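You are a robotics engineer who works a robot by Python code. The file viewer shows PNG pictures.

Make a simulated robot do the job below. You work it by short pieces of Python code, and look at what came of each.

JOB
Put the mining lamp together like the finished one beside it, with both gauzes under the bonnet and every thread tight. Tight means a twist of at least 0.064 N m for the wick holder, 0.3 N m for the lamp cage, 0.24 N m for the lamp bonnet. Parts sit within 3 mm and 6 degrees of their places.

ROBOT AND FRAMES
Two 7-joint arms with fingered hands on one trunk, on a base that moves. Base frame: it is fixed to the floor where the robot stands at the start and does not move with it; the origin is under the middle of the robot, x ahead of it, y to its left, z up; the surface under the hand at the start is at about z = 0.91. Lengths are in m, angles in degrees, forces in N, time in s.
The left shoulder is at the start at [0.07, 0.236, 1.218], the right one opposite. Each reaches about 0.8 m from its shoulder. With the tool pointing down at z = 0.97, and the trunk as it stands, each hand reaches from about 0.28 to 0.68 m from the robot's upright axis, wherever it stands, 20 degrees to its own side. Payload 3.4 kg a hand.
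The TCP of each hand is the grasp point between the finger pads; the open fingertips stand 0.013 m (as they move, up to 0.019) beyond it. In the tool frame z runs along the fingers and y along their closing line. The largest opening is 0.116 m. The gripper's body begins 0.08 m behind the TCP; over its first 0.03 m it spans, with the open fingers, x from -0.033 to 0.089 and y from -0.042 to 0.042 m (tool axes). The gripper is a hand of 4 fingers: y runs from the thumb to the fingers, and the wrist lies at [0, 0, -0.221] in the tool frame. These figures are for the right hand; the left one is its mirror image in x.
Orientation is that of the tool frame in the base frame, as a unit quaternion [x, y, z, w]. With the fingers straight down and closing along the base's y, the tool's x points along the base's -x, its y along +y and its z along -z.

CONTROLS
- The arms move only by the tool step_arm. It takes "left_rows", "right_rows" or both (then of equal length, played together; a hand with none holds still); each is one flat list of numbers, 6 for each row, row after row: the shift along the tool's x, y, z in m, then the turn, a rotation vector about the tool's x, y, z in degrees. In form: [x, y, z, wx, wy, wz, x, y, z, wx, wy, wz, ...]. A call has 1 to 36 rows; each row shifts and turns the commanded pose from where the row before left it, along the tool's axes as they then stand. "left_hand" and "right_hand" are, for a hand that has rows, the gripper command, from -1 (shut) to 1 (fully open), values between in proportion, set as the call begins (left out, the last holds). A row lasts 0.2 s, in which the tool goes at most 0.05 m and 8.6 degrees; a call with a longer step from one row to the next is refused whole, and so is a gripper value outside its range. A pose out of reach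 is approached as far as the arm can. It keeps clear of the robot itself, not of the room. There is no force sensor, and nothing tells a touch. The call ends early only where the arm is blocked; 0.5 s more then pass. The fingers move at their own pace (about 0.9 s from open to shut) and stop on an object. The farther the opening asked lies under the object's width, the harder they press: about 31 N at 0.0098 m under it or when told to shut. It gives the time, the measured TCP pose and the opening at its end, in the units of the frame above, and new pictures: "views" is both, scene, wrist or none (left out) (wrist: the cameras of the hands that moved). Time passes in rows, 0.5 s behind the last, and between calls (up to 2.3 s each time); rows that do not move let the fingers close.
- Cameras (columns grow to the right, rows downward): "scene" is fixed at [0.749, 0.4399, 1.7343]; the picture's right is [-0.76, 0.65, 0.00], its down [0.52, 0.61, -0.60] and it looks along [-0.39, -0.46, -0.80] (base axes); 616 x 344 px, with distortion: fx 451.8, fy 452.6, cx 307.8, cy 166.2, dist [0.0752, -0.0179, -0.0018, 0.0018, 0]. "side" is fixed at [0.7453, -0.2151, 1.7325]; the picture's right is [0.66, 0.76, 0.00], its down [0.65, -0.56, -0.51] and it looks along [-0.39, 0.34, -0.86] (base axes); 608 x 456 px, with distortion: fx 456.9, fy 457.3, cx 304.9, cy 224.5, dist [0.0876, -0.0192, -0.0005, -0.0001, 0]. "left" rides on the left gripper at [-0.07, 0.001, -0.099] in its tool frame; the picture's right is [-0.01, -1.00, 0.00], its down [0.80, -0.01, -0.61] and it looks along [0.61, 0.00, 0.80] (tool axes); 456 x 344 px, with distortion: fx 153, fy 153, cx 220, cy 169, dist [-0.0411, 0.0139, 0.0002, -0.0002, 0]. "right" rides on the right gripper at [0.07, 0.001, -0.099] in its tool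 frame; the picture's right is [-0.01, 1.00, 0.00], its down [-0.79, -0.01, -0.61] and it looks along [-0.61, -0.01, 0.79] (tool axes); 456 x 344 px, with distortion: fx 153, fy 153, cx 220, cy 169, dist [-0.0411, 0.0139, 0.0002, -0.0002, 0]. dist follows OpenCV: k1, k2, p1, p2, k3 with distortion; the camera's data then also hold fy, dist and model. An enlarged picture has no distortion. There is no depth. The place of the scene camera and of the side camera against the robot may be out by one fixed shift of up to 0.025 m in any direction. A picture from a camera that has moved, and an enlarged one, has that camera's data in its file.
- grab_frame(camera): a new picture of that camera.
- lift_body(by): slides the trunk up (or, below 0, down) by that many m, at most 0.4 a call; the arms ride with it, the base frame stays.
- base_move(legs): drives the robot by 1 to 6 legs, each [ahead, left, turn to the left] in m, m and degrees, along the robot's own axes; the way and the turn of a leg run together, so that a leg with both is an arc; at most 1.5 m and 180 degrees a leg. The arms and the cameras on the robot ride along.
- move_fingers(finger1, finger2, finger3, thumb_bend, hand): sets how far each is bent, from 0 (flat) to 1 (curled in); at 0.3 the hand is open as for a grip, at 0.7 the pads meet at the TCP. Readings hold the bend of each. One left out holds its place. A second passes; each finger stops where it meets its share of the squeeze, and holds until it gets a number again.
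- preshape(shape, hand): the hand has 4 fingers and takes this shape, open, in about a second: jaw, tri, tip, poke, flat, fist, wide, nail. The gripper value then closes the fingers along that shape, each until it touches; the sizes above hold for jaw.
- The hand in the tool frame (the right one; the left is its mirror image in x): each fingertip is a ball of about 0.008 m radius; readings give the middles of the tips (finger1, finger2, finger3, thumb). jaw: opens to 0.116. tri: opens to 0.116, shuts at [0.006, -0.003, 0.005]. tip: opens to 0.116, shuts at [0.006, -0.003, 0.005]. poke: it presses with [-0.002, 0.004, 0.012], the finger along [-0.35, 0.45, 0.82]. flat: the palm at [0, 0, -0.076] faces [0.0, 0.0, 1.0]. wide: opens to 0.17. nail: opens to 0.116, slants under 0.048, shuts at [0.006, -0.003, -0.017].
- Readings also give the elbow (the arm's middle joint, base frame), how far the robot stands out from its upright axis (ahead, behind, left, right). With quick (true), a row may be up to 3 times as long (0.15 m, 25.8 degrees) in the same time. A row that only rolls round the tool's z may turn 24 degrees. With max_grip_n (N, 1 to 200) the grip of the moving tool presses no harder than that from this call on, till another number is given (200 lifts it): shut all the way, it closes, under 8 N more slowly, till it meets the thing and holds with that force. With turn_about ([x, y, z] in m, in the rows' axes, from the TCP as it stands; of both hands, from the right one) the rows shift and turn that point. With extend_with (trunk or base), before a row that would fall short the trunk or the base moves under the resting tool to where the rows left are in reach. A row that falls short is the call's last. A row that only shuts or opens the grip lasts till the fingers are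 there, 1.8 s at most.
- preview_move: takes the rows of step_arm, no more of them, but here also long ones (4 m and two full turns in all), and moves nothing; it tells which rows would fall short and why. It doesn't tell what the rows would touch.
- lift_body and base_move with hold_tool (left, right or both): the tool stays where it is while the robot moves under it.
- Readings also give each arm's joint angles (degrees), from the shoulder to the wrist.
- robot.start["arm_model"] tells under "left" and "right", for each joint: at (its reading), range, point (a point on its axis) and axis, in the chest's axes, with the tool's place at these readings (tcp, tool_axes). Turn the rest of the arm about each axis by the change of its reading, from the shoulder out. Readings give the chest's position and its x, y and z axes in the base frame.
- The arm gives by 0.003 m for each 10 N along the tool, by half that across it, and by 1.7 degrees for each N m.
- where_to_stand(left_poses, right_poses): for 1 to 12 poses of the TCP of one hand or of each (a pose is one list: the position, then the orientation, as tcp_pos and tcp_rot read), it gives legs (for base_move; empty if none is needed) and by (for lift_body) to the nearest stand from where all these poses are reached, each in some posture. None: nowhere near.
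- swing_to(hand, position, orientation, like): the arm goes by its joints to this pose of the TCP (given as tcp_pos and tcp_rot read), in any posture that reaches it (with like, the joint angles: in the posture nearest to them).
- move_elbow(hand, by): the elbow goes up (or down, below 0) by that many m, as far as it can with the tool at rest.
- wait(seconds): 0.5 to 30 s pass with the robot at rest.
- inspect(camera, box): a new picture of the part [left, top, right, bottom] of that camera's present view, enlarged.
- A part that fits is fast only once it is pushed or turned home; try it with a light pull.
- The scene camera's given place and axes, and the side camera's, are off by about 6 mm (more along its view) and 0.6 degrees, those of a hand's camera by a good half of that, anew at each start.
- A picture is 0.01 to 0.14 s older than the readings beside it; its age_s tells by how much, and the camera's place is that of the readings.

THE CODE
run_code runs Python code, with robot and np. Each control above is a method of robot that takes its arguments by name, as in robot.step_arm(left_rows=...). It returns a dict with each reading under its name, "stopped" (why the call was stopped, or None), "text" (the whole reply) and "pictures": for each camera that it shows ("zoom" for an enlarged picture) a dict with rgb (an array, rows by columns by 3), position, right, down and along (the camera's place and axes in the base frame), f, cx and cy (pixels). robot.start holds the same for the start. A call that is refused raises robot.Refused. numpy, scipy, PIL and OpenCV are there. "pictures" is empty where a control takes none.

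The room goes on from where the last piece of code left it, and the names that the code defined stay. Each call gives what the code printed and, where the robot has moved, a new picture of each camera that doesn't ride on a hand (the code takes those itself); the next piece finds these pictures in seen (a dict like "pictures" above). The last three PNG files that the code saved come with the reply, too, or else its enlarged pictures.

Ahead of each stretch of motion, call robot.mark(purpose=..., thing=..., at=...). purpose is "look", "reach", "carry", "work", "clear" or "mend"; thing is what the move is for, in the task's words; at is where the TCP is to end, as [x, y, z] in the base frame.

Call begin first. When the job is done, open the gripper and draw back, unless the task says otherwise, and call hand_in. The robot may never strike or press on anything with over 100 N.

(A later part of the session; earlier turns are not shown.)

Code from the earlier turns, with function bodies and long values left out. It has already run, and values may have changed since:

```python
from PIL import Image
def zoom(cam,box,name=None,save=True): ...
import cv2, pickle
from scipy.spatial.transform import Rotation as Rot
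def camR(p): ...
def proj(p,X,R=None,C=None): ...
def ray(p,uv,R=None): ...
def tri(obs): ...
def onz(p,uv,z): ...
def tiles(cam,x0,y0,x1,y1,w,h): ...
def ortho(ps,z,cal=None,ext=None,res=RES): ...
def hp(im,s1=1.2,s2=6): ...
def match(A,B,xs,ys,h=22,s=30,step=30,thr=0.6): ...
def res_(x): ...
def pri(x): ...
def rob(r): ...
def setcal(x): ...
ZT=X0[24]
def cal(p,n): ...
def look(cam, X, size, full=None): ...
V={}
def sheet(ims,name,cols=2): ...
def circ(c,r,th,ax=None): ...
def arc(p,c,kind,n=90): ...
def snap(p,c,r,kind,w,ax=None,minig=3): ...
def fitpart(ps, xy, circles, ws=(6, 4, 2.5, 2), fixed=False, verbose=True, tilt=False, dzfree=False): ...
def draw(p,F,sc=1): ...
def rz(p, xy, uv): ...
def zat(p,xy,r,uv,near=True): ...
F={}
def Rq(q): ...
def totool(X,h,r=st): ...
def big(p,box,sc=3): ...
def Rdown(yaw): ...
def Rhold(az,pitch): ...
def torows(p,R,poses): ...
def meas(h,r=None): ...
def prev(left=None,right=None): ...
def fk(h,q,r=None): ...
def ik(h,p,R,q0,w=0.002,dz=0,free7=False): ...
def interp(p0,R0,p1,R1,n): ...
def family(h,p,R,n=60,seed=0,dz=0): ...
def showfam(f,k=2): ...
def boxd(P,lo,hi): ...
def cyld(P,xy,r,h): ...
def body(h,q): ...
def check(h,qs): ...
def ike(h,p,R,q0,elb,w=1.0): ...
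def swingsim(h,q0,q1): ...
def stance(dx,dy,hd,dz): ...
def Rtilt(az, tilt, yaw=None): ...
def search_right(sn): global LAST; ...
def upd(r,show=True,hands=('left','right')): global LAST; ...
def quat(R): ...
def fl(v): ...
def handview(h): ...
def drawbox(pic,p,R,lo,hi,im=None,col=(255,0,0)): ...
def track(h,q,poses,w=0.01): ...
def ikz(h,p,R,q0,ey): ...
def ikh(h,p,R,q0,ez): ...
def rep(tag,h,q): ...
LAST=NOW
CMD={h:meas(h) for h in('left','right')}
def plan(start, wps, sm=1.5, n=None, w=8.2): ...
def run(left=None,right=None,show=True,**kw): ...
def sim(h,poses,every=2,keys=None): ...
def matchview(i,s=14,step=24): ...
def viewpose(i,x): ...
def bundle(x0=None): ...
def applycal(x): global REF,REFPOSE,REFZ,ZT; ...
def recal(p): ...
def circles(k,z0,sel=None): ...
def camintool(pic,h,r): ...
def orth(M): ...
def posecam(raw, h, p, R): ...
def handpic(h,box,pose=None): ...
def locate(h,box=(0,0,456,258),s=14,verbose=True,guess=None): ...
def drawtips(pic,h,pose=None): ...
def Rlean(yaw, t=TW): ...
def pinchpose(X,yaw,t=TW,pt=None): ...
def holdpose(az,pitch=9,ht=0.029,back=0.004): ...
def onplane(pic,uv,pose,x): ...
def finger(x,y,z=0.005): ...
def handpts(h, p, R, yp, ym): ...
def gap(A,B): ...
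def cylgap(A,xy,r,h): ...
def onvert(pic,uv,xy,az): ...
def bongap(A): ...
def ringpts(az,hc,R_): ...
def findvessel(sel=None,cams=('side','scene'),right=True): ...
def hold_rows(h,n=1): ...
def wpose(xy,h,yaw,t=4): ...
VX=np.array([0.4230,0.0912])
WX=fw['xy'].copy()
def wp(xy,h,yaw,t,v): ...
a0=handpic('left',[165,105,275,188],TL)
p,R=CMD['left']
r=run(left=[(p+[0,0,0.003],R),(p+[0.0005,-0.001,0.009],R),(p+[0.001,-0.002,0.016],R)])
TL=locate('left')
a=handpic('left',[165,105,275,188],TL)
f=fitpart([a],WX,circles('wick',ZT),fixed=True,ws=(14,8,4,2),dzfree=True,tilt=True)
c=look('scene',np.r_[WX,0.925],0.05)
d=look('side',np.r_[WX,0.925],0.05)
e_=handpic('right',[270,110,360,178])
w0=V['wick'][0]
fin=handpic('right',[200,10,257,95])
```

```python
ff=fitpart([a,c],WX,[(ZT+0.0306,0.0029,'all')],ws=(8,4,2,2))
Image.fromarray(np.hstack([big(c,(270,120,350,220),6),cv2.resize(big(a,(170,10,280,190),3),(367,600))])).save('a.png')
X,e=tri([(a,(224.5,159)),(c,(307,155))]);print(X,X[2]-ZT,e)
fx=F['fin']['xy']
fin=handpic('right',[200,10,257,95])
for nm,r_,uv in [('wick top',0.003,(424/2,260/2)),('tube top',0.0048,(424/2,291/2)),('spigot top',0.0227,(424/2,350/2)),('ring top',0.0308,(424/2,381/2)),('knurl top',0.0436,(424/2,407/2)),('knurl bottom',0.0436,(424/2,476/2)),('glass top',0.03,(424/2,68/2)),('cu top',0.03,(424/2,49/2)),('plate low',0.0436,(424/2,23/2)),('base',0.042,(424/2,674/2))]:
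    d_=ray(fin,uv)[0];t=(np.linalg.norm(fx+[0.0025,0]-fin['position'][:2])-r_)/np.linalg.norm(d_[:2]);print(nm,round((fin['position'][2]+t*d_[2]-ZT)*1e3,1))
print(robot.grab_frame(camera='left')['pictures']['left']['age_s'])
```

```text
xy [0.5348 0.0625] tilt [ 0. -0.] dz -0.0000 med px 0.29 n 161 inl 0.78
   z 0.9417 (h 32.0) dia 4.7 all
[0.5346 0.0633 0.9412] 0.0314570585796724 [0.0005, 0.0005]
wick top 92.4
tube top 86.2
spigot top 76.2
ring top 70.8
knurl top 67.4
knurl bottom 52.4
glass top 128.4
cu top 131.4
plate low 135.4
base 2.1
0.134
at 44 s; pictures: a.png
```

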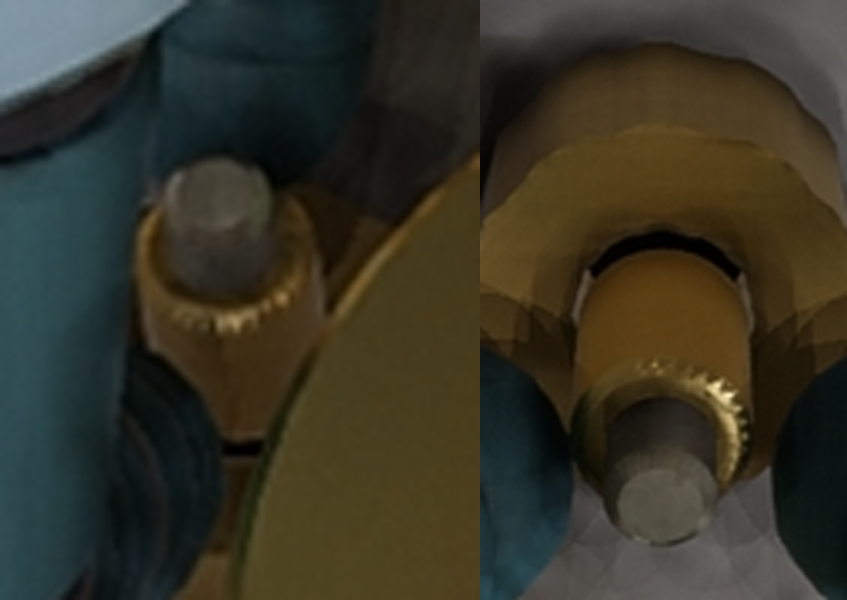

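```python
p,R=CMD['left']
robot.mark(purpose='mend',thing='wick holder',at=fl(p+[0,0,0.008]))
r=run(left=[(p+[-0.0008,0.0012,-0.0012],R)]*2,left_hand=-1,max_grip_n=20,show=False)
print(r['left_fingertips'],r['left_bend'])
T0=locate('left');a0=handpic('left',[175,105,265,173],T0)
p,R=CMD['left']
r=run(left=[(p+[0,0,0.002],R),(p+[0,-0.0005,0.005],R),(p+[0.0005,-0.001,0.009],R)])
print(r['left_fingertips'],r['left_bend'])
TL=locate('left')
a=handpic('left',[175,105,265,173],TL)
f=fitpart([a],WX,circles('wick',ZT+0.006),fixed=True,ws=(20,12,8,4,2),dzfree=True,tilt=True)
sheet([cv2.resize(a0['rgb'],None,fx=1.5,fy=1.5),draw(a,f,1.5)],'a.png')
```

```text
[[-0.019, 0.0043, 0.0019], [0.0194, 0.0049, 0.005], [0.0192, -0.0052, 0.0049], [-0.0192, -0.0063, 0.0018]] [0.72, 0.71, 0.71, 0.69]
locate left n 90 [0.5456 0.0458 0.9376] true-meas mm [-0.8  0.8 -0.4] true-cmd mm [-0.2  0.3 -0.9] deg [-0.2   0.18  0.18]
t 45.7 stopped: None
left [0.5468 0.0439 0.947 ] yaw 125.2 z-axis [ 0.034 -0.06  -0.998] w 0.002 q [87.3, 29.5, -109.4, 80.2, -90.1, 65.3, 111.4] elb [0.4381, 0.3266, 1.2777]
  left meas-cmd mm [ 0.5 -0.6 -0.6] deg [-0.39 -0.05 -0.19]
[[-0.019, 0.0043, 0.0019], [0.0194, 0.0049, 0.005], [0.0192, -0.0052, 0.0049], [-0.0192, -0.0063, 0.0018]] [0.72, 0.71, 0.71, 0.69]
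locate left n 141 [0.5459 0.0445 0.9462] true-meas mm [-0.9  0.6 -0.8] true-cmd mm [-0.4 -0.  -1.4] deg [-0.18  0.17  0.15]
xy [0.5449 0.0356] tilt [19.26  3.52] dz -0.0341 med px 0.67 n 79 inl 0.68
at 46 s; pictures: scene, side, a.png
```

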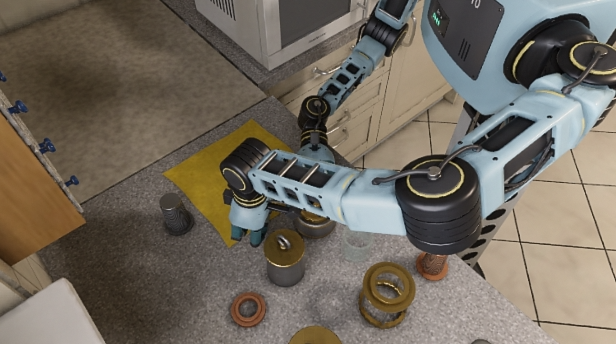

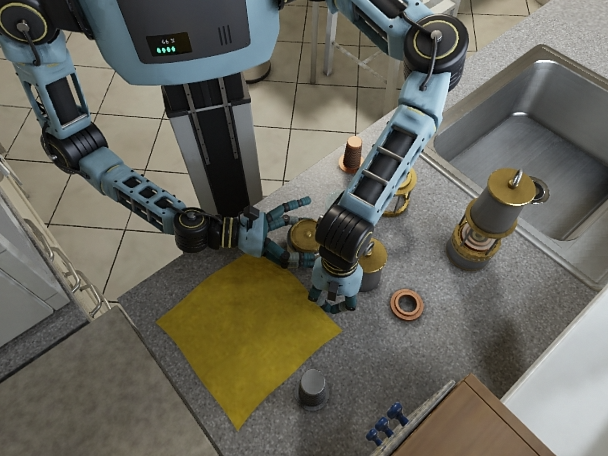

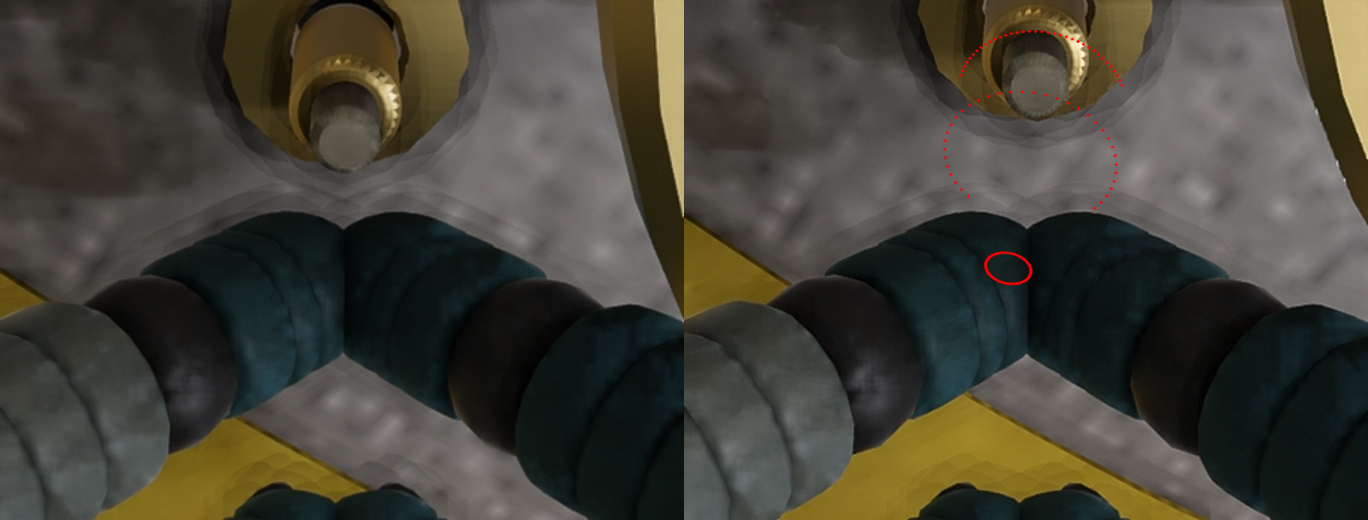

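```python
a=handpic('left',[170,55,270,130],TL)
X=onz(a,[(228,220)],ZT+0.031)[0]
w=[a,look('scene',[0.527,0.074,0.925],0.05),look('side',[0.527,0.074,0.925],0.05)]
uv=proj(a,np.array([0.527,0.074,ZT+0.031]));print(uv)
old=handpic('left',[175,105,265,173],TL);X=onz(old,[((1035-684)/1.5,82/1.5)],ZT+0.0312)[0];print(X)
fw=fitpart(w[:1],X[:2],circles('wick',ZT),fixed=True,ws=(10,6,3,2),dzfree=True)
fw=fitpart(w[:1],X[:2],circles('wick',ZT),fixed=True,ws=(10,6,3,2))
sheet([draw(p,fw) for p in w],'a.png',2)
WX=fw['xy'].copy()
def tubepose(xy,h,yaw,t,roll=0):
    R=Rlean(yaw,t)@Rot.from_euler('x',roll,degrees=True).as_matrix();return np.r_[xy,ZT+h]-R@np.array([-0.019,0,0.005]),R
for shift in(0,0.025):
  HR=handpts('right',CMD['right'][0]-[shift,0,0],CMD['right'][1],0.0486,0.05)
  for yaw in(100,110,120,130):
    print(shift,yaw,' | '.join('t%d right %.3f bonnet %.3f ring %.3f'%(t,gap(A,HR),*bongap(A)) for t in(0,-5,-10) for A in [handpts('left',*tubepose(WX,0.0205,yaw,t),0.018,0.018)]))
```

```text
[[231.4142 302.757 ]]
[0.5251 0.0772 0.9409]
xy [0.5253 0.0769] tilt [ 0. -0.] dz 0.0002 med px 0.65 n 146 inl 0.66
xy [0.5254 0.0768] tilt [-0. -0.] dz 0.0000 med px 0.68 n 145 inl 0.61
0 100 t0 right 0.001 bonnet 0.006 ring 0.004 | t-5 right 0.001 bonnet 0.011 ring 0.006 | t-10 right 0.001 bonnet 0.011 ring 0.011
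0 110 t0 right 0.002 bonnet 0.001 ring 0.013 | t-5 right 0.003 bonnet 0.007 ring 0.013 | t-10 right 0.005 bonnet 0.008 ring 0.016
0 120 t0 right 0.006 bonnet -0.004 ring 0.016 | t-5 right 0.009 bonnet 0.001 ring 0.021 | t-10 right 0.011 bonnet 0.004 ring 0.021
0 130 t0 right 0.012 bonnet -0.009 ring 0.011 | t-5 right 0.016 bonnet -0.006 ring 0.019 | t-10 right 0.019 bonnet -0.003 ring 0.027
0.025 100 t0 right 0.025 bonnet 0.006 ring 0.004 | t-5 right 0.025 bonnet 0.011 ring 0.006 | t-10 right 0.025 bonnet 0.011 ring 0.011
0.025 110 t0 right 0.026 bonnet 0.001 ring 0.013 | t-5 right 0.027 bonnet 0.007 ring 0.013 | t-10 right 0.029 bonnet 0.008 ring 0.016
0.025 120 t0 right 0.030 bonnet -0.004 ring 0.016 | t-5 right 0.032 bonnet 0.001 ring 0.021 | t-10 right 0.034 bonnet 0.004 ring 0.021
0.025 130 t0 right 0.036 bonnet -0.009 ring 0.011 | t-5 right 0.038 bonnet -0.006 ring 0.019 | t-10 right 0.041 bonnet -0.003 ring 0.027
at 46 s; pictures: a.png
```

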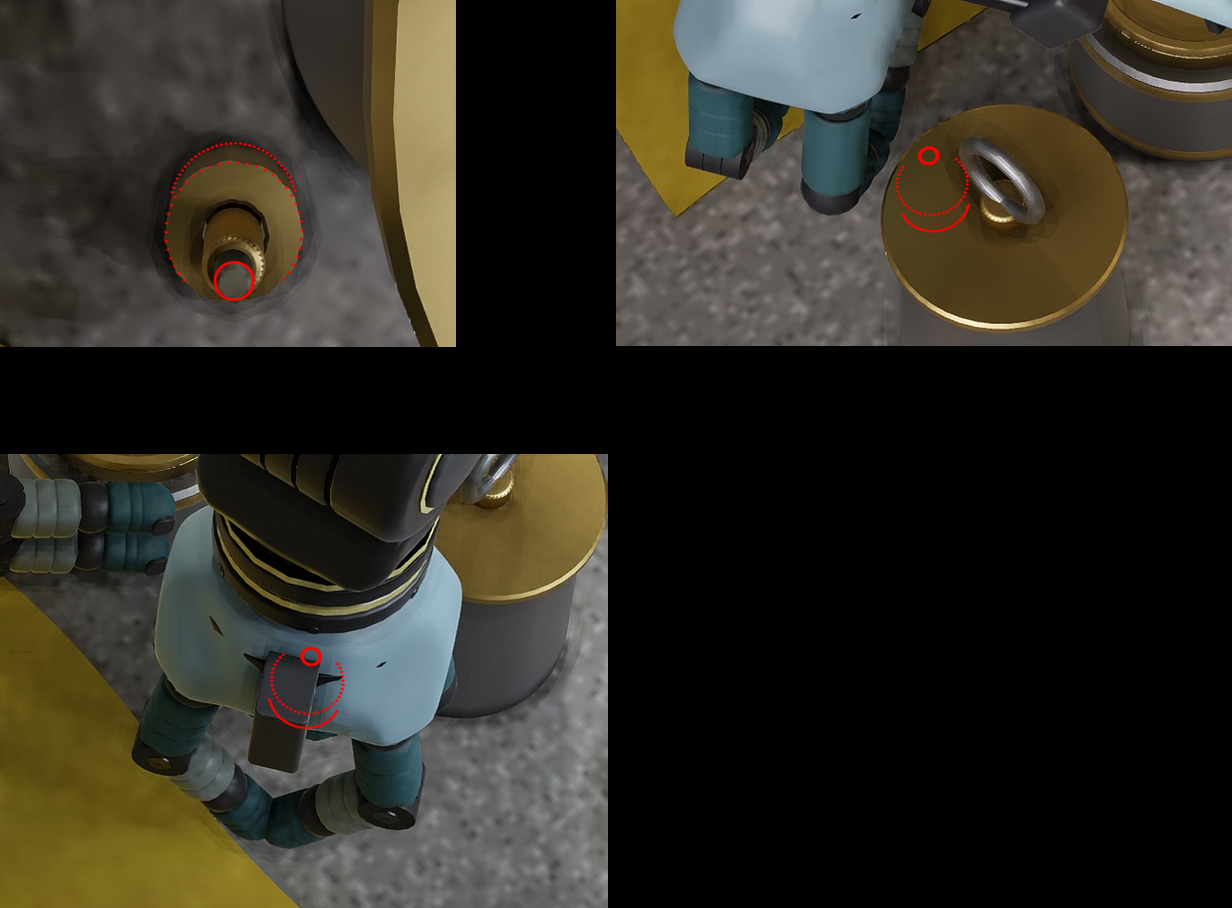

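```python
CMD['left']=(TL[0],CMD['left'][1])
dV=np.array([-0.030,-0.002,0])
pathR=plan(CMD['right'],[(CMD['right'][0]+dV,CMD['right'][1],0.012)])
u=np.array([np.cos(np.radians(103)),np.sin(np.radians(103))])
pathL=plan(CMD['left'],[tubepose(WX-0.024*u,0.027,103,-9)+(0.01,),tubepose(WX,0.0218,103,-9)+(0.008,)])
for i,(p,R) in enumerate(pathL):
    HR=handpts('right',*pathR[min(i,len(pathR)-1)],0.055,0.05)
    A=handpts('left',p,R,0.02,0.02)
    print(p,'right %.3f bonnet %.3f ring %.3f holder %.3f'%(gap(A,HR),*bongap(A),min(cylgap(A,WX,0.012,0.0115),cylgap(A,WX,0.005,0.031))))
sim('right',pathR,2)
pv=prev(left=pathL,right=pathR);print(pv['text'])
if 'every row is in reach' in pv['text']:
    robot.mark(purpose='mend',thing='wick holder',at=fl(pathL[-1][0]))
    r=run(left=pathL,right=pathR,left_hand=2*0.024/0.116-1)
    print(r['left_fingertips'],r['right_fingertips'])
    TL=locate('left');TR=locate('right')
    a=handpic('left',[175,105,265,173],TL)
    f=fitpart([a],WX,circles('wick',ZT),fixed=True,ws=(10,6,3,2))
    print('tube in tool',TL[1].T@(np.r_[f['xy'],ZT+0.0218]-TL[0]),'pinch height',(TL[0]+TL[1]@np.array([-0.019,0,0.005]))[2]-ZT)
    f2=fitpart([a],WX,circles('wick',ZT),fixed=True,ws=(10,6,3,2),dzfree=True)
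    VX=VX+dV[:2];ps,fv=findvessel(sel=(0,1,2))
    sheet([draw(dict(a,rgb=drawtips(a,'left',TL)),f,1.3),draw(ps[0],fv)],'a.png')
```

```text
[0.5448 0.0434 0.9454] right 0.018 bonnet 0.011 ring 0.025 holder 0.014
[0.5418 0.0406 0.9433] right 0.024 bonnet 0.019 ring 0.023 holder 0.015
[0.5385 0.0375 0.941 ] right 0.031 bonnet 0.029 ring 0.023 holder 0.016
[0.5355 0.0364 0.9389] right 0.033 bonnet 0.032 ring 0.025 holder 0.016
[0.5335 0.0415 0.9371] right 0.029 bonnet 0.027 ring 0.022 holder 0.012
[0.5319 0.0488 0.9355] right 0.027 bonnet 0.019 ring 0.017 holder 0.008
[0.5303 0.0554 0.934 ] right 0.025 bonnet 0.012 ring 0.013 holder 0.006
[0.5298 0.0578 0.9335] right 0.025 bonnet 0.010 ring 0.012 holder 0.005
0 [   3.   12.  -39.   94.  -91.   36. -170.] elb [-0.019 -0.151  1.027] {'counter': 0.005, 'bonnet': 0.058, 'vessel': 0.011}
2 [  -1.   15.  -39.   99.  -92.   35. -170.] elb [-0.04  -0.156  1.028] {'mw': 0.066, 'counter': 0.005, 'vessel': -0.003}
3 [  -1.   16.  -39.  100.  -92.   35. -170.] elb [-0.044 -0.157  1.028] {'mw': 0.065, 'counter': 0.005, 'vessel': -0.005}
every row is in reach
left fingertips at the last pose, as now bent (base frame): [[0.522, 0.074, 0.934], [0.53, 0.038, 0.925], [0.539, 0.04, 0.925], [0.532, 0.077, 0.934]]
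right fingertips at the last pose, as now bent (base frame): [[0.436, 0.057, 0.977], [0.431, 0.058, 0.939], [0.358, 0.12, 0.939], [0.335, 0.136, 0.978]]
t 47.7 stopped: None
left [0.5307 0.0573 0.9338] yaw 102.9 z-axis [-0.036  0.151 -0.988] w 0.0242 q [85.9, 21.5, -110.8, 71.5, -86.8, 76.4, 87.9] elb [0.4337, 0.2888, 1.2681]
right [0.3914 0.0842 0.9595] yaw -128.3 z-axis [ 0.638  0.755 -0.15 ] w 0.1129 q [-1.6, 16.1, -39.1, 100.1, -91.7, 34.9, -170.5] elb [-0.0438, -0.1595, 1.0304]
  left meas-cmd mm [ 0.9 -0.5  0.3] deg [-0.04  0.1   0.05]
  right meas-cmd mm [ 1.  -0.8  0.3] deg [-0.14 -0.02 -0.09]
[[-0.019, 0.0205, 0.0046], [0.0189, 0.0199, 0.0052], [0.0192, -0.02, 0.0044], [-0.0196, -0.0204, 0.0044]] [[0.0198, 0.0508, 0.0046], [-0.0193, 0.0481, 0.0083], [-0.0185, -0.0486, 0.0086], [0.0195, -0.0767, 0.0002]]
locate left n 158 [0.5298 0.0572 0.9341] true-meas mm [-0.9 -0.1  0.3] true-cmd mm [-0.  -0.6  0.6] deg [-0.21 -0.02 -0.12]
locate right n 285 [0.3916 0.084  0.959 ] true-meas mm [ 0.2 -0.2 -0.5] true-cmd mm [ 1.2 -1.  -0.2] deg [-0.05 -0.   -0.03]
xy [0.5253 0.0768] tilt [-0.  0.] dz 0.0000 med px 0.49 n 107 inl 0.73
tube in tool [-0.0195 -0.0001  0.0057] pinch height 0.022377931109712312
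xy [0.5252 0.0773] tilt [ 0. -0.] dz 0.0015 med px 0.44 n 105 inl 0.84
xy [0.3948 0.0882] tilt [ 0. -0.] dz 0.0000 med px 0.44 n 181 inl 0.87
at 48 s; pictures: scene, side, a.png
```

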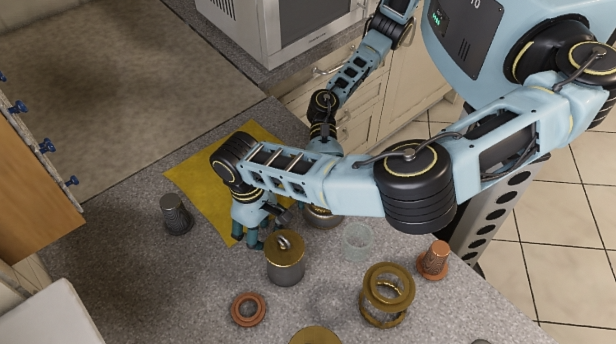

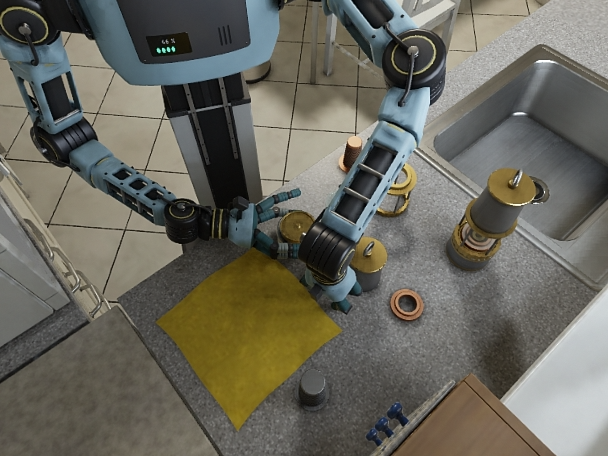

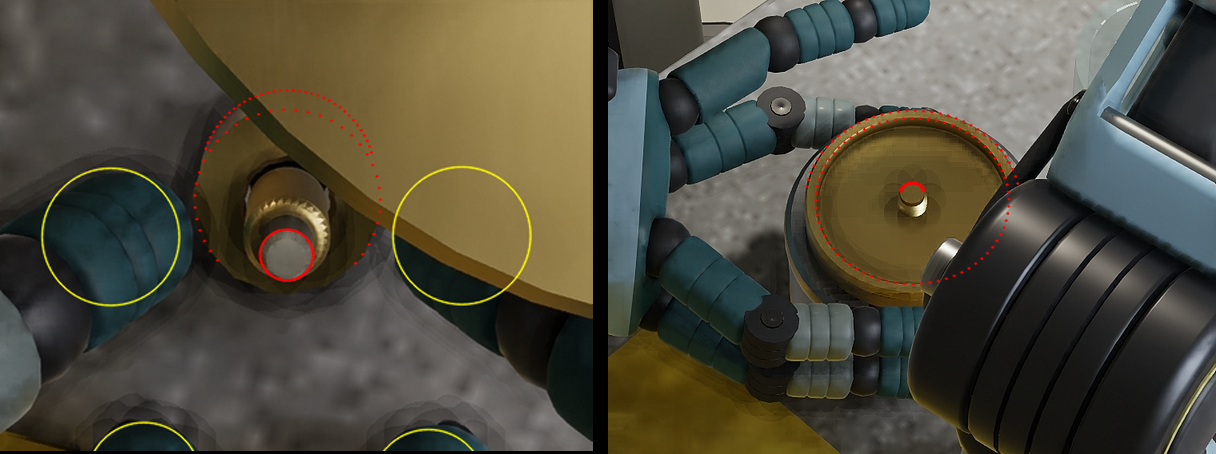

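```python
VX=fv['xy'].copy();CMD['left']=(TL[0],CMD['left'][1]);CMD['right']=(TR[0],CMD['right'][1])
def gv(w): return float(np.clip(2*w/0.116-1,-1,1))
robot.mark(purpose='mend',thing='wick holder',at=fl(CMD['left'][0]))
r=run(left=hold_rows('left'),left_hand=gv(0.007),show=False)
print(r['left_fingertips'],r['left_bend'],r['left_gripper_width'])
a0=handpic('left',[175,105,265,173],TL)
f=fitpart([a0],WX,circles('wick',ZT,(0,1)),fixed=True,ws=(10,6,3,2))
if np.linalg.norm(f['xy']-WX)<0.002:
    p,R=CMD['left']
    robot.mark(purpose='carry',thing='wick holder',at=fl(p+[0,0,0.008]))
    r=run(left=[(p+[0,0,0.002],R),(p+np.r_[-0.002*u,0.005],R),(p+np.r_[-0.006*u,0.009],R)])
    print(r['left_fingertips'],r['left_bend'])
TL=locate('left')
a=handpic('left',[175,105,265,173],TL)
sheet([cv2.resize(x['rgb'],None,fx=1.5,fy=1.5) for x in(a0,a)],'a.png')
```

```text
[[-0.019, 0.0091, 0.0039], [0.0191, 0.0062, 0.0023], [0.0191, -0.0063, 0.0017], [-0.0191, -0.0109, 0.0021]] [0.7, 0.72, 0.72, 0.67] 0.0091
xy [0.5268 0.0771] tilt [-0. -0.] dz 0.0000 med px 0.69 n 86 inl 0.59
t 50.4 stopped: None
left [0.5311 0.0507 0.9424] yaw 102.9 z-axis [-0.036  0.151 -0.988] w 0.0084 q [86.5, 20.7, -110.3, 70.7, -86.3, 77.4, 87.7] elb [0.4329, 0.285, 1.2704]
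  left meas-cmd mm [-0.  -0.7 -0.7] deg [-0.04  0.1   0.05]
[[-0.019, 0.0098, 0.0041], [0.0189, 0.007, 0.003], [0.0187, -0.0071, 0.0028], [-0.0186, -0.0114, 0.0036]] [0.69, 0.71, 0.71, 0.66]
locate left n 220 [0.5308 0.0515 0.942 ] true-meas mm [-0.3  0.8 -0.4] true-cmd mm [-0.3  0.1 -1.1] deg [-0.2   0.01 -0.06]
at 50 s; pictures: scene, side, a.png
```

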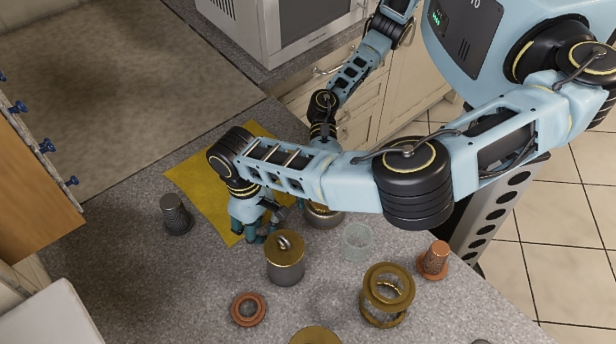

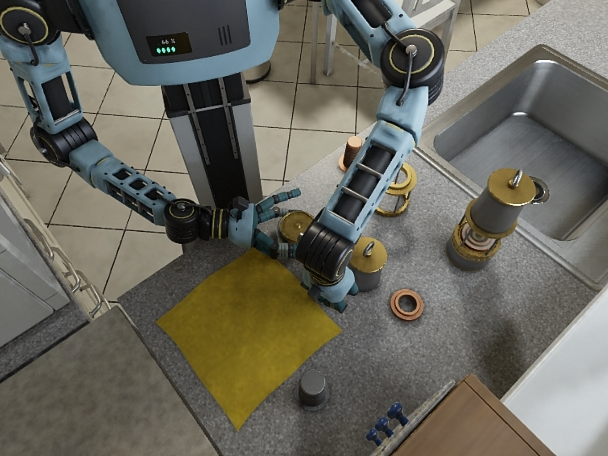

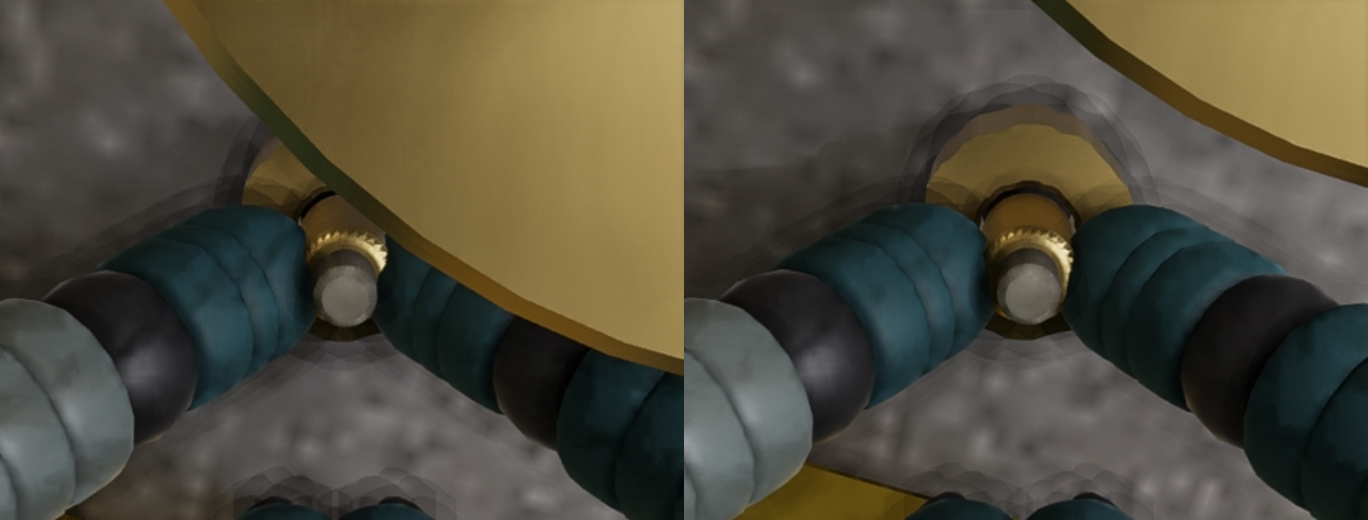

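```python
f=fitpart([a],WX-0.006*u,circles('wick',ZT+0.008),fixed=True,ws=(10,6,3,2),tilt=True,dzfree=True)
f=fitpart([a],WX-0.006*u,circles('wick',ZT+0.008),fixed=True,ws=(10,6,3,2))
HOLD=TL[1].T@(np.r_[f['xy'],ZT+0.008]-TL[0]);print(HOLD)
sheet([draw(a,f,1.5)],'a.png',1)
CMD['left']=(TL[0],CMD['left'][1])
HR=handpts('right',*CMD['right'],0.078,0.048)
def wpose(xy,h,yaw,t=-9):
    R=Rlean(yaw,t);return np.r_[xy,ZT+h]-R@HOLD,R
for yaw in range(160,-181,-20):
    print(yaw,'tube grip %.3f'%gap(handpts('left',*wpose(VX,0.063,yaw),0.008,0.011),HR),'nut grip',['%.3f'%gap(handpts('left',*pinchpose(np.r_[VX,ZT+0.0705],yaw,t),0.024,0.024),HR) for t in(2,5,8)])
q,e=ik('left',*wpose(VX,0.065,0),LAST['left_joint angles'],free7=True);print(q.round(0))
```

```text
xy [0.5274 0.0724] tilt [-1.19 -0.01] dz 0.0031 med px 0.24 n 154 inl 0.84
xy [0.5276 0.0715] tilt [-0.  0.] dz 0.0000 med px 0.75 n 142 inl 0.68
[-0.0163 -0.0014  0.0271]
160 tube grip 0.014 nut grip ['0.002', '0.003', '0.004']
140 tube grip 0.007 nut grip ['-0.003', '-0.002', '-0.001']
120 tube grip 0.005 nut grip ['0.000', '0.001', '0.001']
100 tube grip 0.006 nut grip ['0.006', '0.006', '0.007']
80 tube grip 0.006 nut grip ['0.000', '0.001', '0.001']
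60 tube grip 0.008 nut grip ['-0.002', '-0.001', '-0.000']
40 tube grip 0.007 nut grip ['-0.002', '-0.001', '-0.000']
20 tube grip 0.005 nut grip ['-0.000', '0.000', '0.001']
0 tube grip 0.007 nut grip ['0.006', '0.006', '0.006']
-20 tube grip 0.005 nut grip ['0.000', '0.001', '0.001']
-40 tube grip 0.009 nut grip ['-0.003', '-0.002', '-0.001']
-60 tube grip 0.016 nut grip ['0.002', '0.003', '0.004']
-80 tube grip 0.024 nut grip ['0.009', '0.010', '0.012']
-100 tube grip 0.029 nut grip ['0.012', '0.011', '0.011']
-120 tube grip 0.034 nut grip ['0.017', '0.017', '0.015']
-140 tube grip 0.032 nut grip ['0.017', '0.017', '0.015']
-160 tube grip 0.027 nut grip ['0.012', '0.011', '0.011']
-180 tube grip 0.022 nut grip ['0.009', '0.010', '0.012']
[ 102.   35. -117.  127. -103.   72.   28.]
at 50 s; pictures: a.png
```

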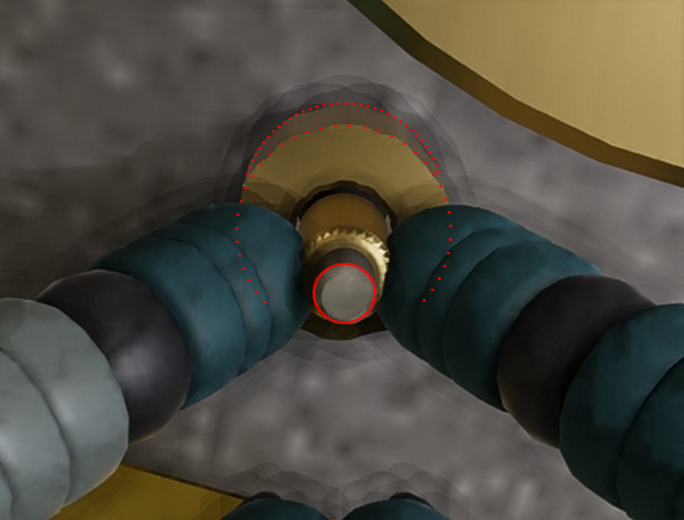

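```python
HOLD=TL[1].T@(np.array([0.5275,0.072,ZT+0.0098])-TL[0])
HR=handpts('right',*CMD['right'],0.051,0.048)
x0=np.array([0.5275,0.072])
pathL=plan(CMD['left'],[wpose(x0-0.016*u,0.035,104)+(0.018,),wpose(x0-0.02*u+[-0.005,0],0.095,112)+(0.025,),wpose(VX+[0.03,-0.008],0.102,128)+(0.028,),wpose(VX,0.078,135)+(0.016,)],sm=2)
mins=[]
for p,R in pathL:
    A=handpts('left',p,R,0.008,0.011)
    mins.append([gap(A,HR),*bongap(A),cylgap(A,VX,0.036,0.063)])
print(np.min(mins,0),len(pathL))
pv=prev(left=pathL);print(pv['text'])
if 'every row is in reach' in pv['text']:
    robot.mark(purpose='carry',thing='wick holder',at=fl(pathL[-1][0]))
    r=run(left=pathL)
    print(r['left_fingertips'])
    r=upd(robot.move_fingers(hand='right',finger1=0.0,thumb_bend=0.0),False)
    print(r['right_fingertips'],r['right_bend'])
    TL=locate('left');TR=locate('right')
    a=handpic('left',[150,75,290,180],TL);b=handpic('right',[160,70,280,160],TR)
    sheet([cv2.resize(x['rgb'],None,fx=1.5,fy=1.5) for x in(a,b)],'a.png')
```

```text
[0.0105 0.0201 0.0233 0.0217] 13
every row is in reach
left fingertips at the last pose, as now bent (base frame): [[0.389, 0.079, 1.009], [0.417, 0.054, 1.004], [0.427, 0.064, 1.004], [0.404, 0.095, 1.009]]
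t 53.7 stopped: None
left [0.4104 0.0732 1.0091] yaw 134.7 z-axis [-0.11   0.109 -0.988] w 0.0087 q [97.3, 32.9, -109.8, 106.3, -81.4, 78.7, 139.9] elb [0.4386, 0.3406, 1.3195]
  left meas-cmd mm [ 1.9  0.7 -1.1] deg [-0.06  0.1   0.32]
[[-0.0192, 0.0108, 0.0051], [0.0194, 0.0079, 0.0028], [0.0192, -0.0079, 0.0027], [-0.0186, -0.0114, 0.0036]]
[[0.0183, 0.0841, -0.005], [-0.0193, 0.0481, 0.0083], [-0.0193, -0.0487, 0.0093], [0.0187, -0.0916, -0.0106]] [0.11, 0.42, 0.42, 0.05]
locate left n 408 [0.4091 0.0732 1.0102] true-meas mm [-1.1  0.4  0.7] true-cmd mm [0.6 0.7 0.1] deg [-0.18 -0.1  -0.39]
locate right n 402 [0.3914 0.0841 0.9589] true-meas mm [ 0.1 -0.1 -0.6] true-cmd mm [-0.2  0.1 -0. ] deg [-0.06 -0.   -0.02]
at 55 s; pictures: scene, side, a.png
```

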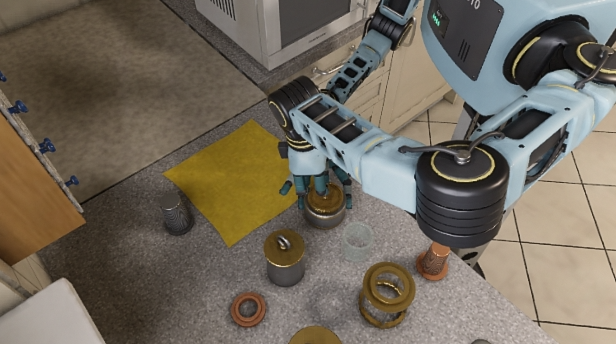

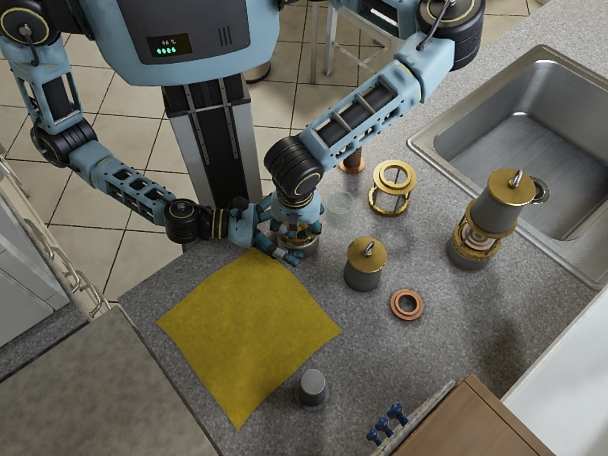

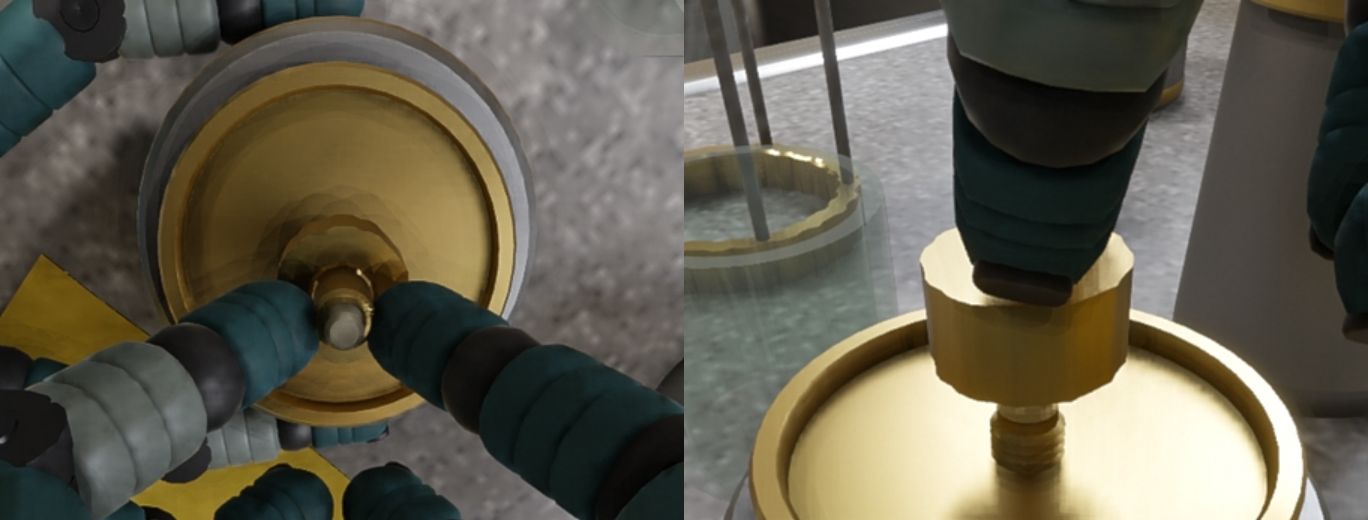

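```python
CMD['left']=(TL[0],CMD['left'][1]);CMD['right']=(TR[0],CMD['right'][1])
b2=handpic('right',[150,95,290,200],TR)
fv=fitpart([a,b2],VX,circles('vessel',ZT,(1,2)),fixed=True,ws=(6,3,2),dzfree=True)
for p in(a,b2): fitpart([p],VX,circles('vessel',ZT,(1,2)),fixed=True,ws=(6,3,2))
WK=[(11.5,23.5,(-100,100)),(0,23.5,'near')]
def cs(L,z0): return [(z0+c[0]/1e3,c[1]/2e3)+tuple(c[2:]) for c in L]
a2=handpic('left',[180,105,260,165],TL)
fh=fitpart([a2,b],VX,cs(WK,ZT+0.078),fixed=True,ws=(12,8,4,2),dzfree=True,tilt=True)
fh2=fitpart([a2,b],fh['xy'],cs(WK,ZT+0.078+fh['dz']),ws=(4,2),tilt=True)
sheet([draw(dict(p,rgb=draw(p,fv)),fh,1.4) for p in(a,b,a2,b2)],'a.png')
```

```text
xy [0.3948 0.0881] tilt [-0. -0.] dz 0.0009 med px 0.48 n 201 inl 0.83
xy [0.395  0.0882] tilt [-0. -0.] dz 0.0000 med px 0.65 n 92 inl 0.68
xy [0.3948 0.0886] tilt [ 0. -0.] dz 0.0000 med px 0.45 n 68 inl 0.76
xy [0.3954 0.0892] tilt [-2.59  0.5 ] dz -0.0031 med px 0.52 n 140 inl 0.79
xy [0.3953 0.089 ] tilt [-1.44 -0.47] dz 0.0000 med px 0.42 n 143 inl 0.83
   z 0.9966 (h 86.9) dia 23.7 (-100, 100)
   z 0.9847 (h 75.0) dia 23.7 near
at 55 s; pictures: a.png
```

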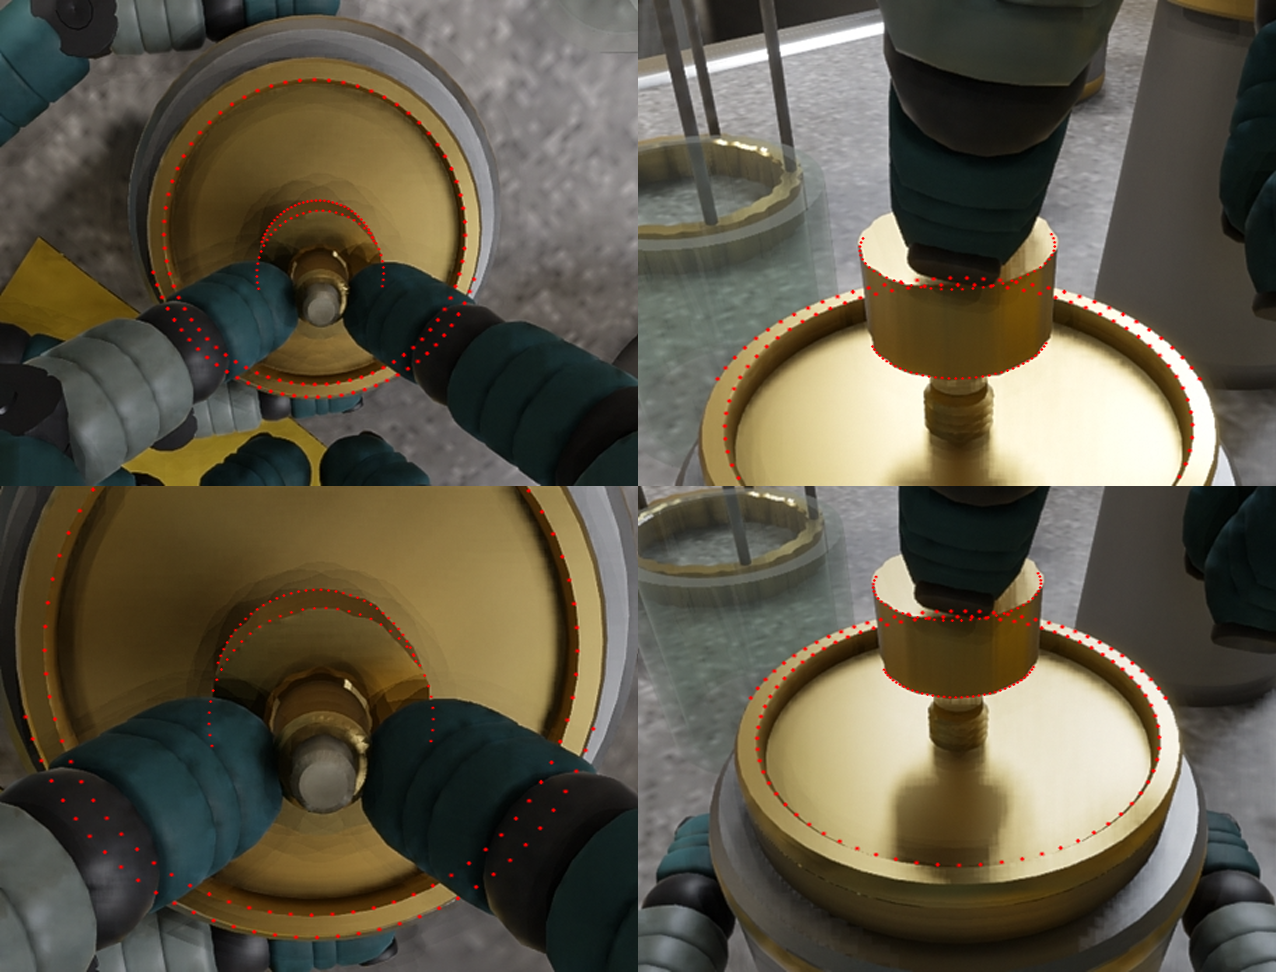

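```python
p,R=CMD['left'];d=np.array([-0.0005,-0.0006,0])
robot.mark(purpose='carry',thing='wick holder',at=fl(p+d-[0,0,0.0105]))
r=run(left=[(p+d-[0,0,0.003],R),(p+d-[0,0,0.0065],R),(p+d-[0,0,0.009],R),(p+d-[0,0,0.0105],R)])
print(r['left_fingertips'])
def holderstate(z0,show=True):
    TL=locate('left',verbose=show)
    a=handpic('left',[180,105,260,165],TL);b=handpic('right',[180,95,260,155])
    fh=fitpart([b],VX,cs(WK,ZT+z0),fixed=True,ws=(14,8,4,2),dzfree=True,verbose=show)
    fh=fitpart([a,b],fh['xy'],cs(WK,ZT+z0+fh['dz']),fixed=True,ws=(6,4,2),dzfree=True,tilt=True,verbose=show)
    print('holder bottom h %.1f'%((fh['cs'][1][0][2]-ZT)*1e3),'off axis mm',((fh['cs'][1][0][:2]-VX)*1e3).round(1),'pinch h %.1f'%(((TL[0]+TL[1]@np.array([-0.019,0,0.004]))[2]-ZT)*1e3))
    sheet([draw(p,fh,1.5) for p in(a,b)],'a.png');return TL,fh
TL,fh=holderstate(0.066)
```

```text
t 56.2 stopped: None
left [0.4097 0.0721 1.0006] yaw 134.6 z-axis [-0.108  0.108 -0.988] w 0.0055 q [96.3, 32.4, -110.3, 105.7, -82.4, 77.7, 139.9] elb [0.438, 0.3391, 1.3103]
  left meas-cmd mm [ 1.1 -0.5  0.9] deg [-0.01  0.21  0.42]
[[-0.0193, 0.0123, 0.0055], [0.0189, 0.0095, 0.0038], [0.0192, -0.0094, 0.0041], [-0.0187, -0.0119, 0.0054]]
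locate left n 403 [0.409  0.0726 1.0005] true-meas mm [-0.7  0.5 -0.1] true-cmd mm [ 0.4 -0.   0.7] deg [-0.19 -0.11 -0.41]
xy [0.3938 0.087 ] tilt [-0.  0.] dz -0.0003 med px 0.53 n 82 inl 0.68
xy [0.3943 0.0875] tilt [-2.08  0.51] dz -0.0007 med px 0.63 n 105 inl 0.69
holder bottom h 65.0 off axis mm [-0.6 -1.1] pinch h 89.7
at 56 s; pictures: scene, side, a.png
```

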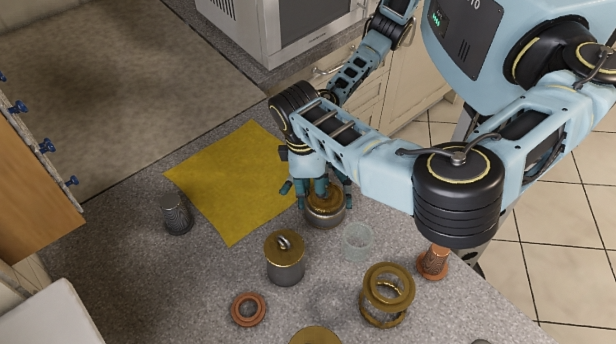

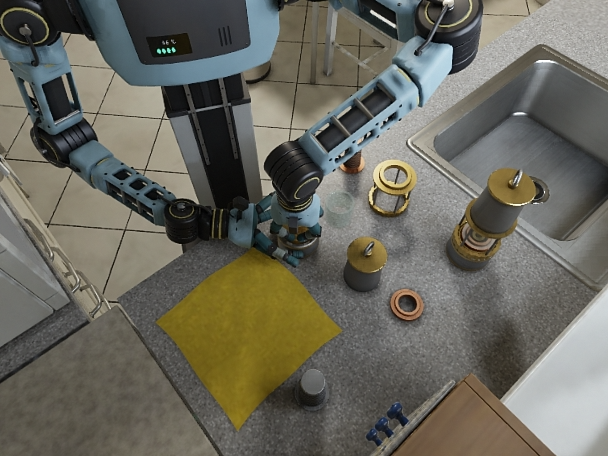

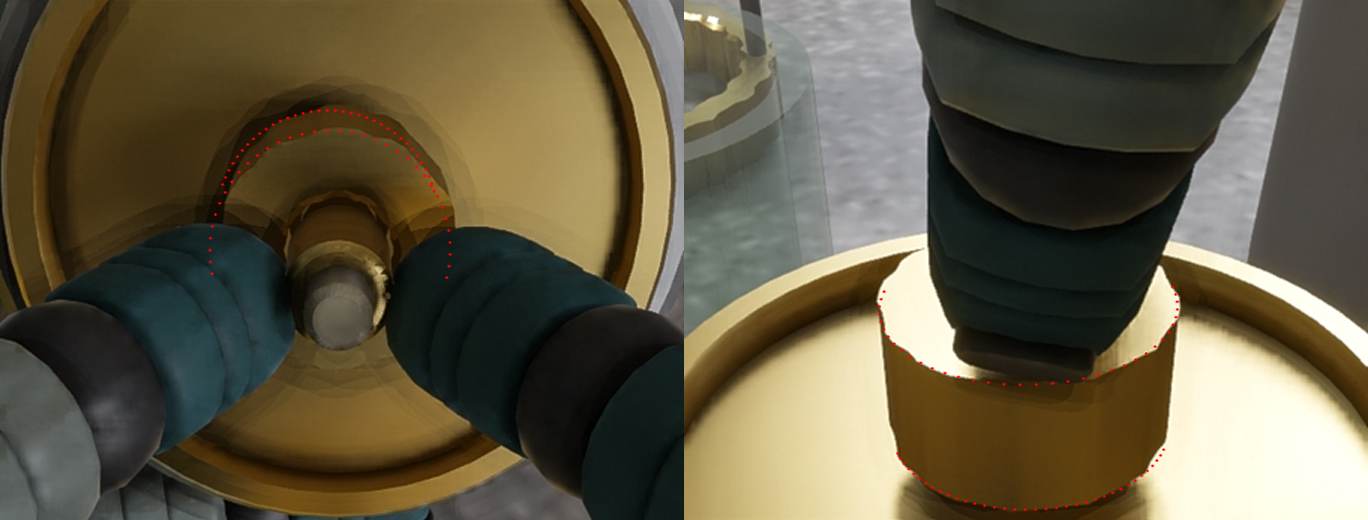

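```python
CMD['left']=(TL[0],CMD['left'][1])
PN=np.array([-0.0192,0,0.0045])
print(CMD['left'][0]+CMD['left'][1]@PN,VX)
def turnpath(y0,y1,h0,h1,t0,t1,pt,xy=None,step=8.0,ease=True):
    xy=VX if xy is None else xy
    n=int(np.ceil(abs(y1-y0)/step))+(1 if ease else 0)
    w=np.ones(n)
    if ease and n>2: w[0]=w[-1]=0.5
    s=np.cumsum(w)/w.sum();out=[]
    for k in s:
        R=Rlean(y0+(y1-y0)*k,t0+(t1-t0)*k);out.append((np.r_[xy,ZT+h0+(h1-h0)*k]-R@pt,R))
    return out
first=[pinchpose(np.r_[VX,ZT+0.0872],135,-9,PN)]
pathL=first+turnpath(135,45,0.0872,0.0862,-9,-7,PN)
pv=prev(left=pathL);print(pv['text'])
if 'every row is in reach' in pv['text']:
    robot.mark(purpose='work',thing='wick holder',at=fl(pathL[-1][0]))
    r=run(left=pathL,left_hand=gv(0.004))
    print(r['left_fingertips'])
    TL,fh=holderstate(0.0645)
```

```text
[0.3951 0.0865 0.999 ] [0.3948 0.0882]
every row is in reach
left fingertips at the last pose, as now bent (base frame): [[0.386, 0.096, 0.994], [0.36, 0.068, 0.991], [0.374, 0.054, 0.991], [0.403, 0.079, 0.994]]
t 59.6 stopped: None
left [0.3784 0.0736 0.9977] yaw 45.1 z-axis [ 0.085  0.087 -0.993] w 0.007 q [97.8, 30.6, -112.3, 118.3, -95.7, 77.2, 67.5] elb [0.4378, 0.3315, 1.3196]
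  left meas-cmd mm [-2.5 -0.7 -0.4] deg [-0.09  0.02 -0.11]
[[-0.0193, 0.01, 0.0038], [0.0186, 0.0064, 0.0031], [0.0189, -0.0049, 0.0032], [-0.0176, -0.0103, 0.0037]]
locate left n 209 [0.3793 0.0747 0.9986] true-meas mm [0.9 1.1 0.9] true-cmd mm [-1.6  0.4  0.6] deg [-0.08  0.02  0.05]
xy [0.3995 0.0942] tilt [0. 0.] dz -0.0055 med px 0.44 n 30 inl 0.70
xy [0.3993 0.094 ] tilt [-0.4   2.13] dz -0.0001 med px 0.40 n 38 inl 0.71
holder bottom h 58.9 off axis mm [4.1 5.7] pinch h 87.2
at 60 s; pictures: scene, side, a.png
```

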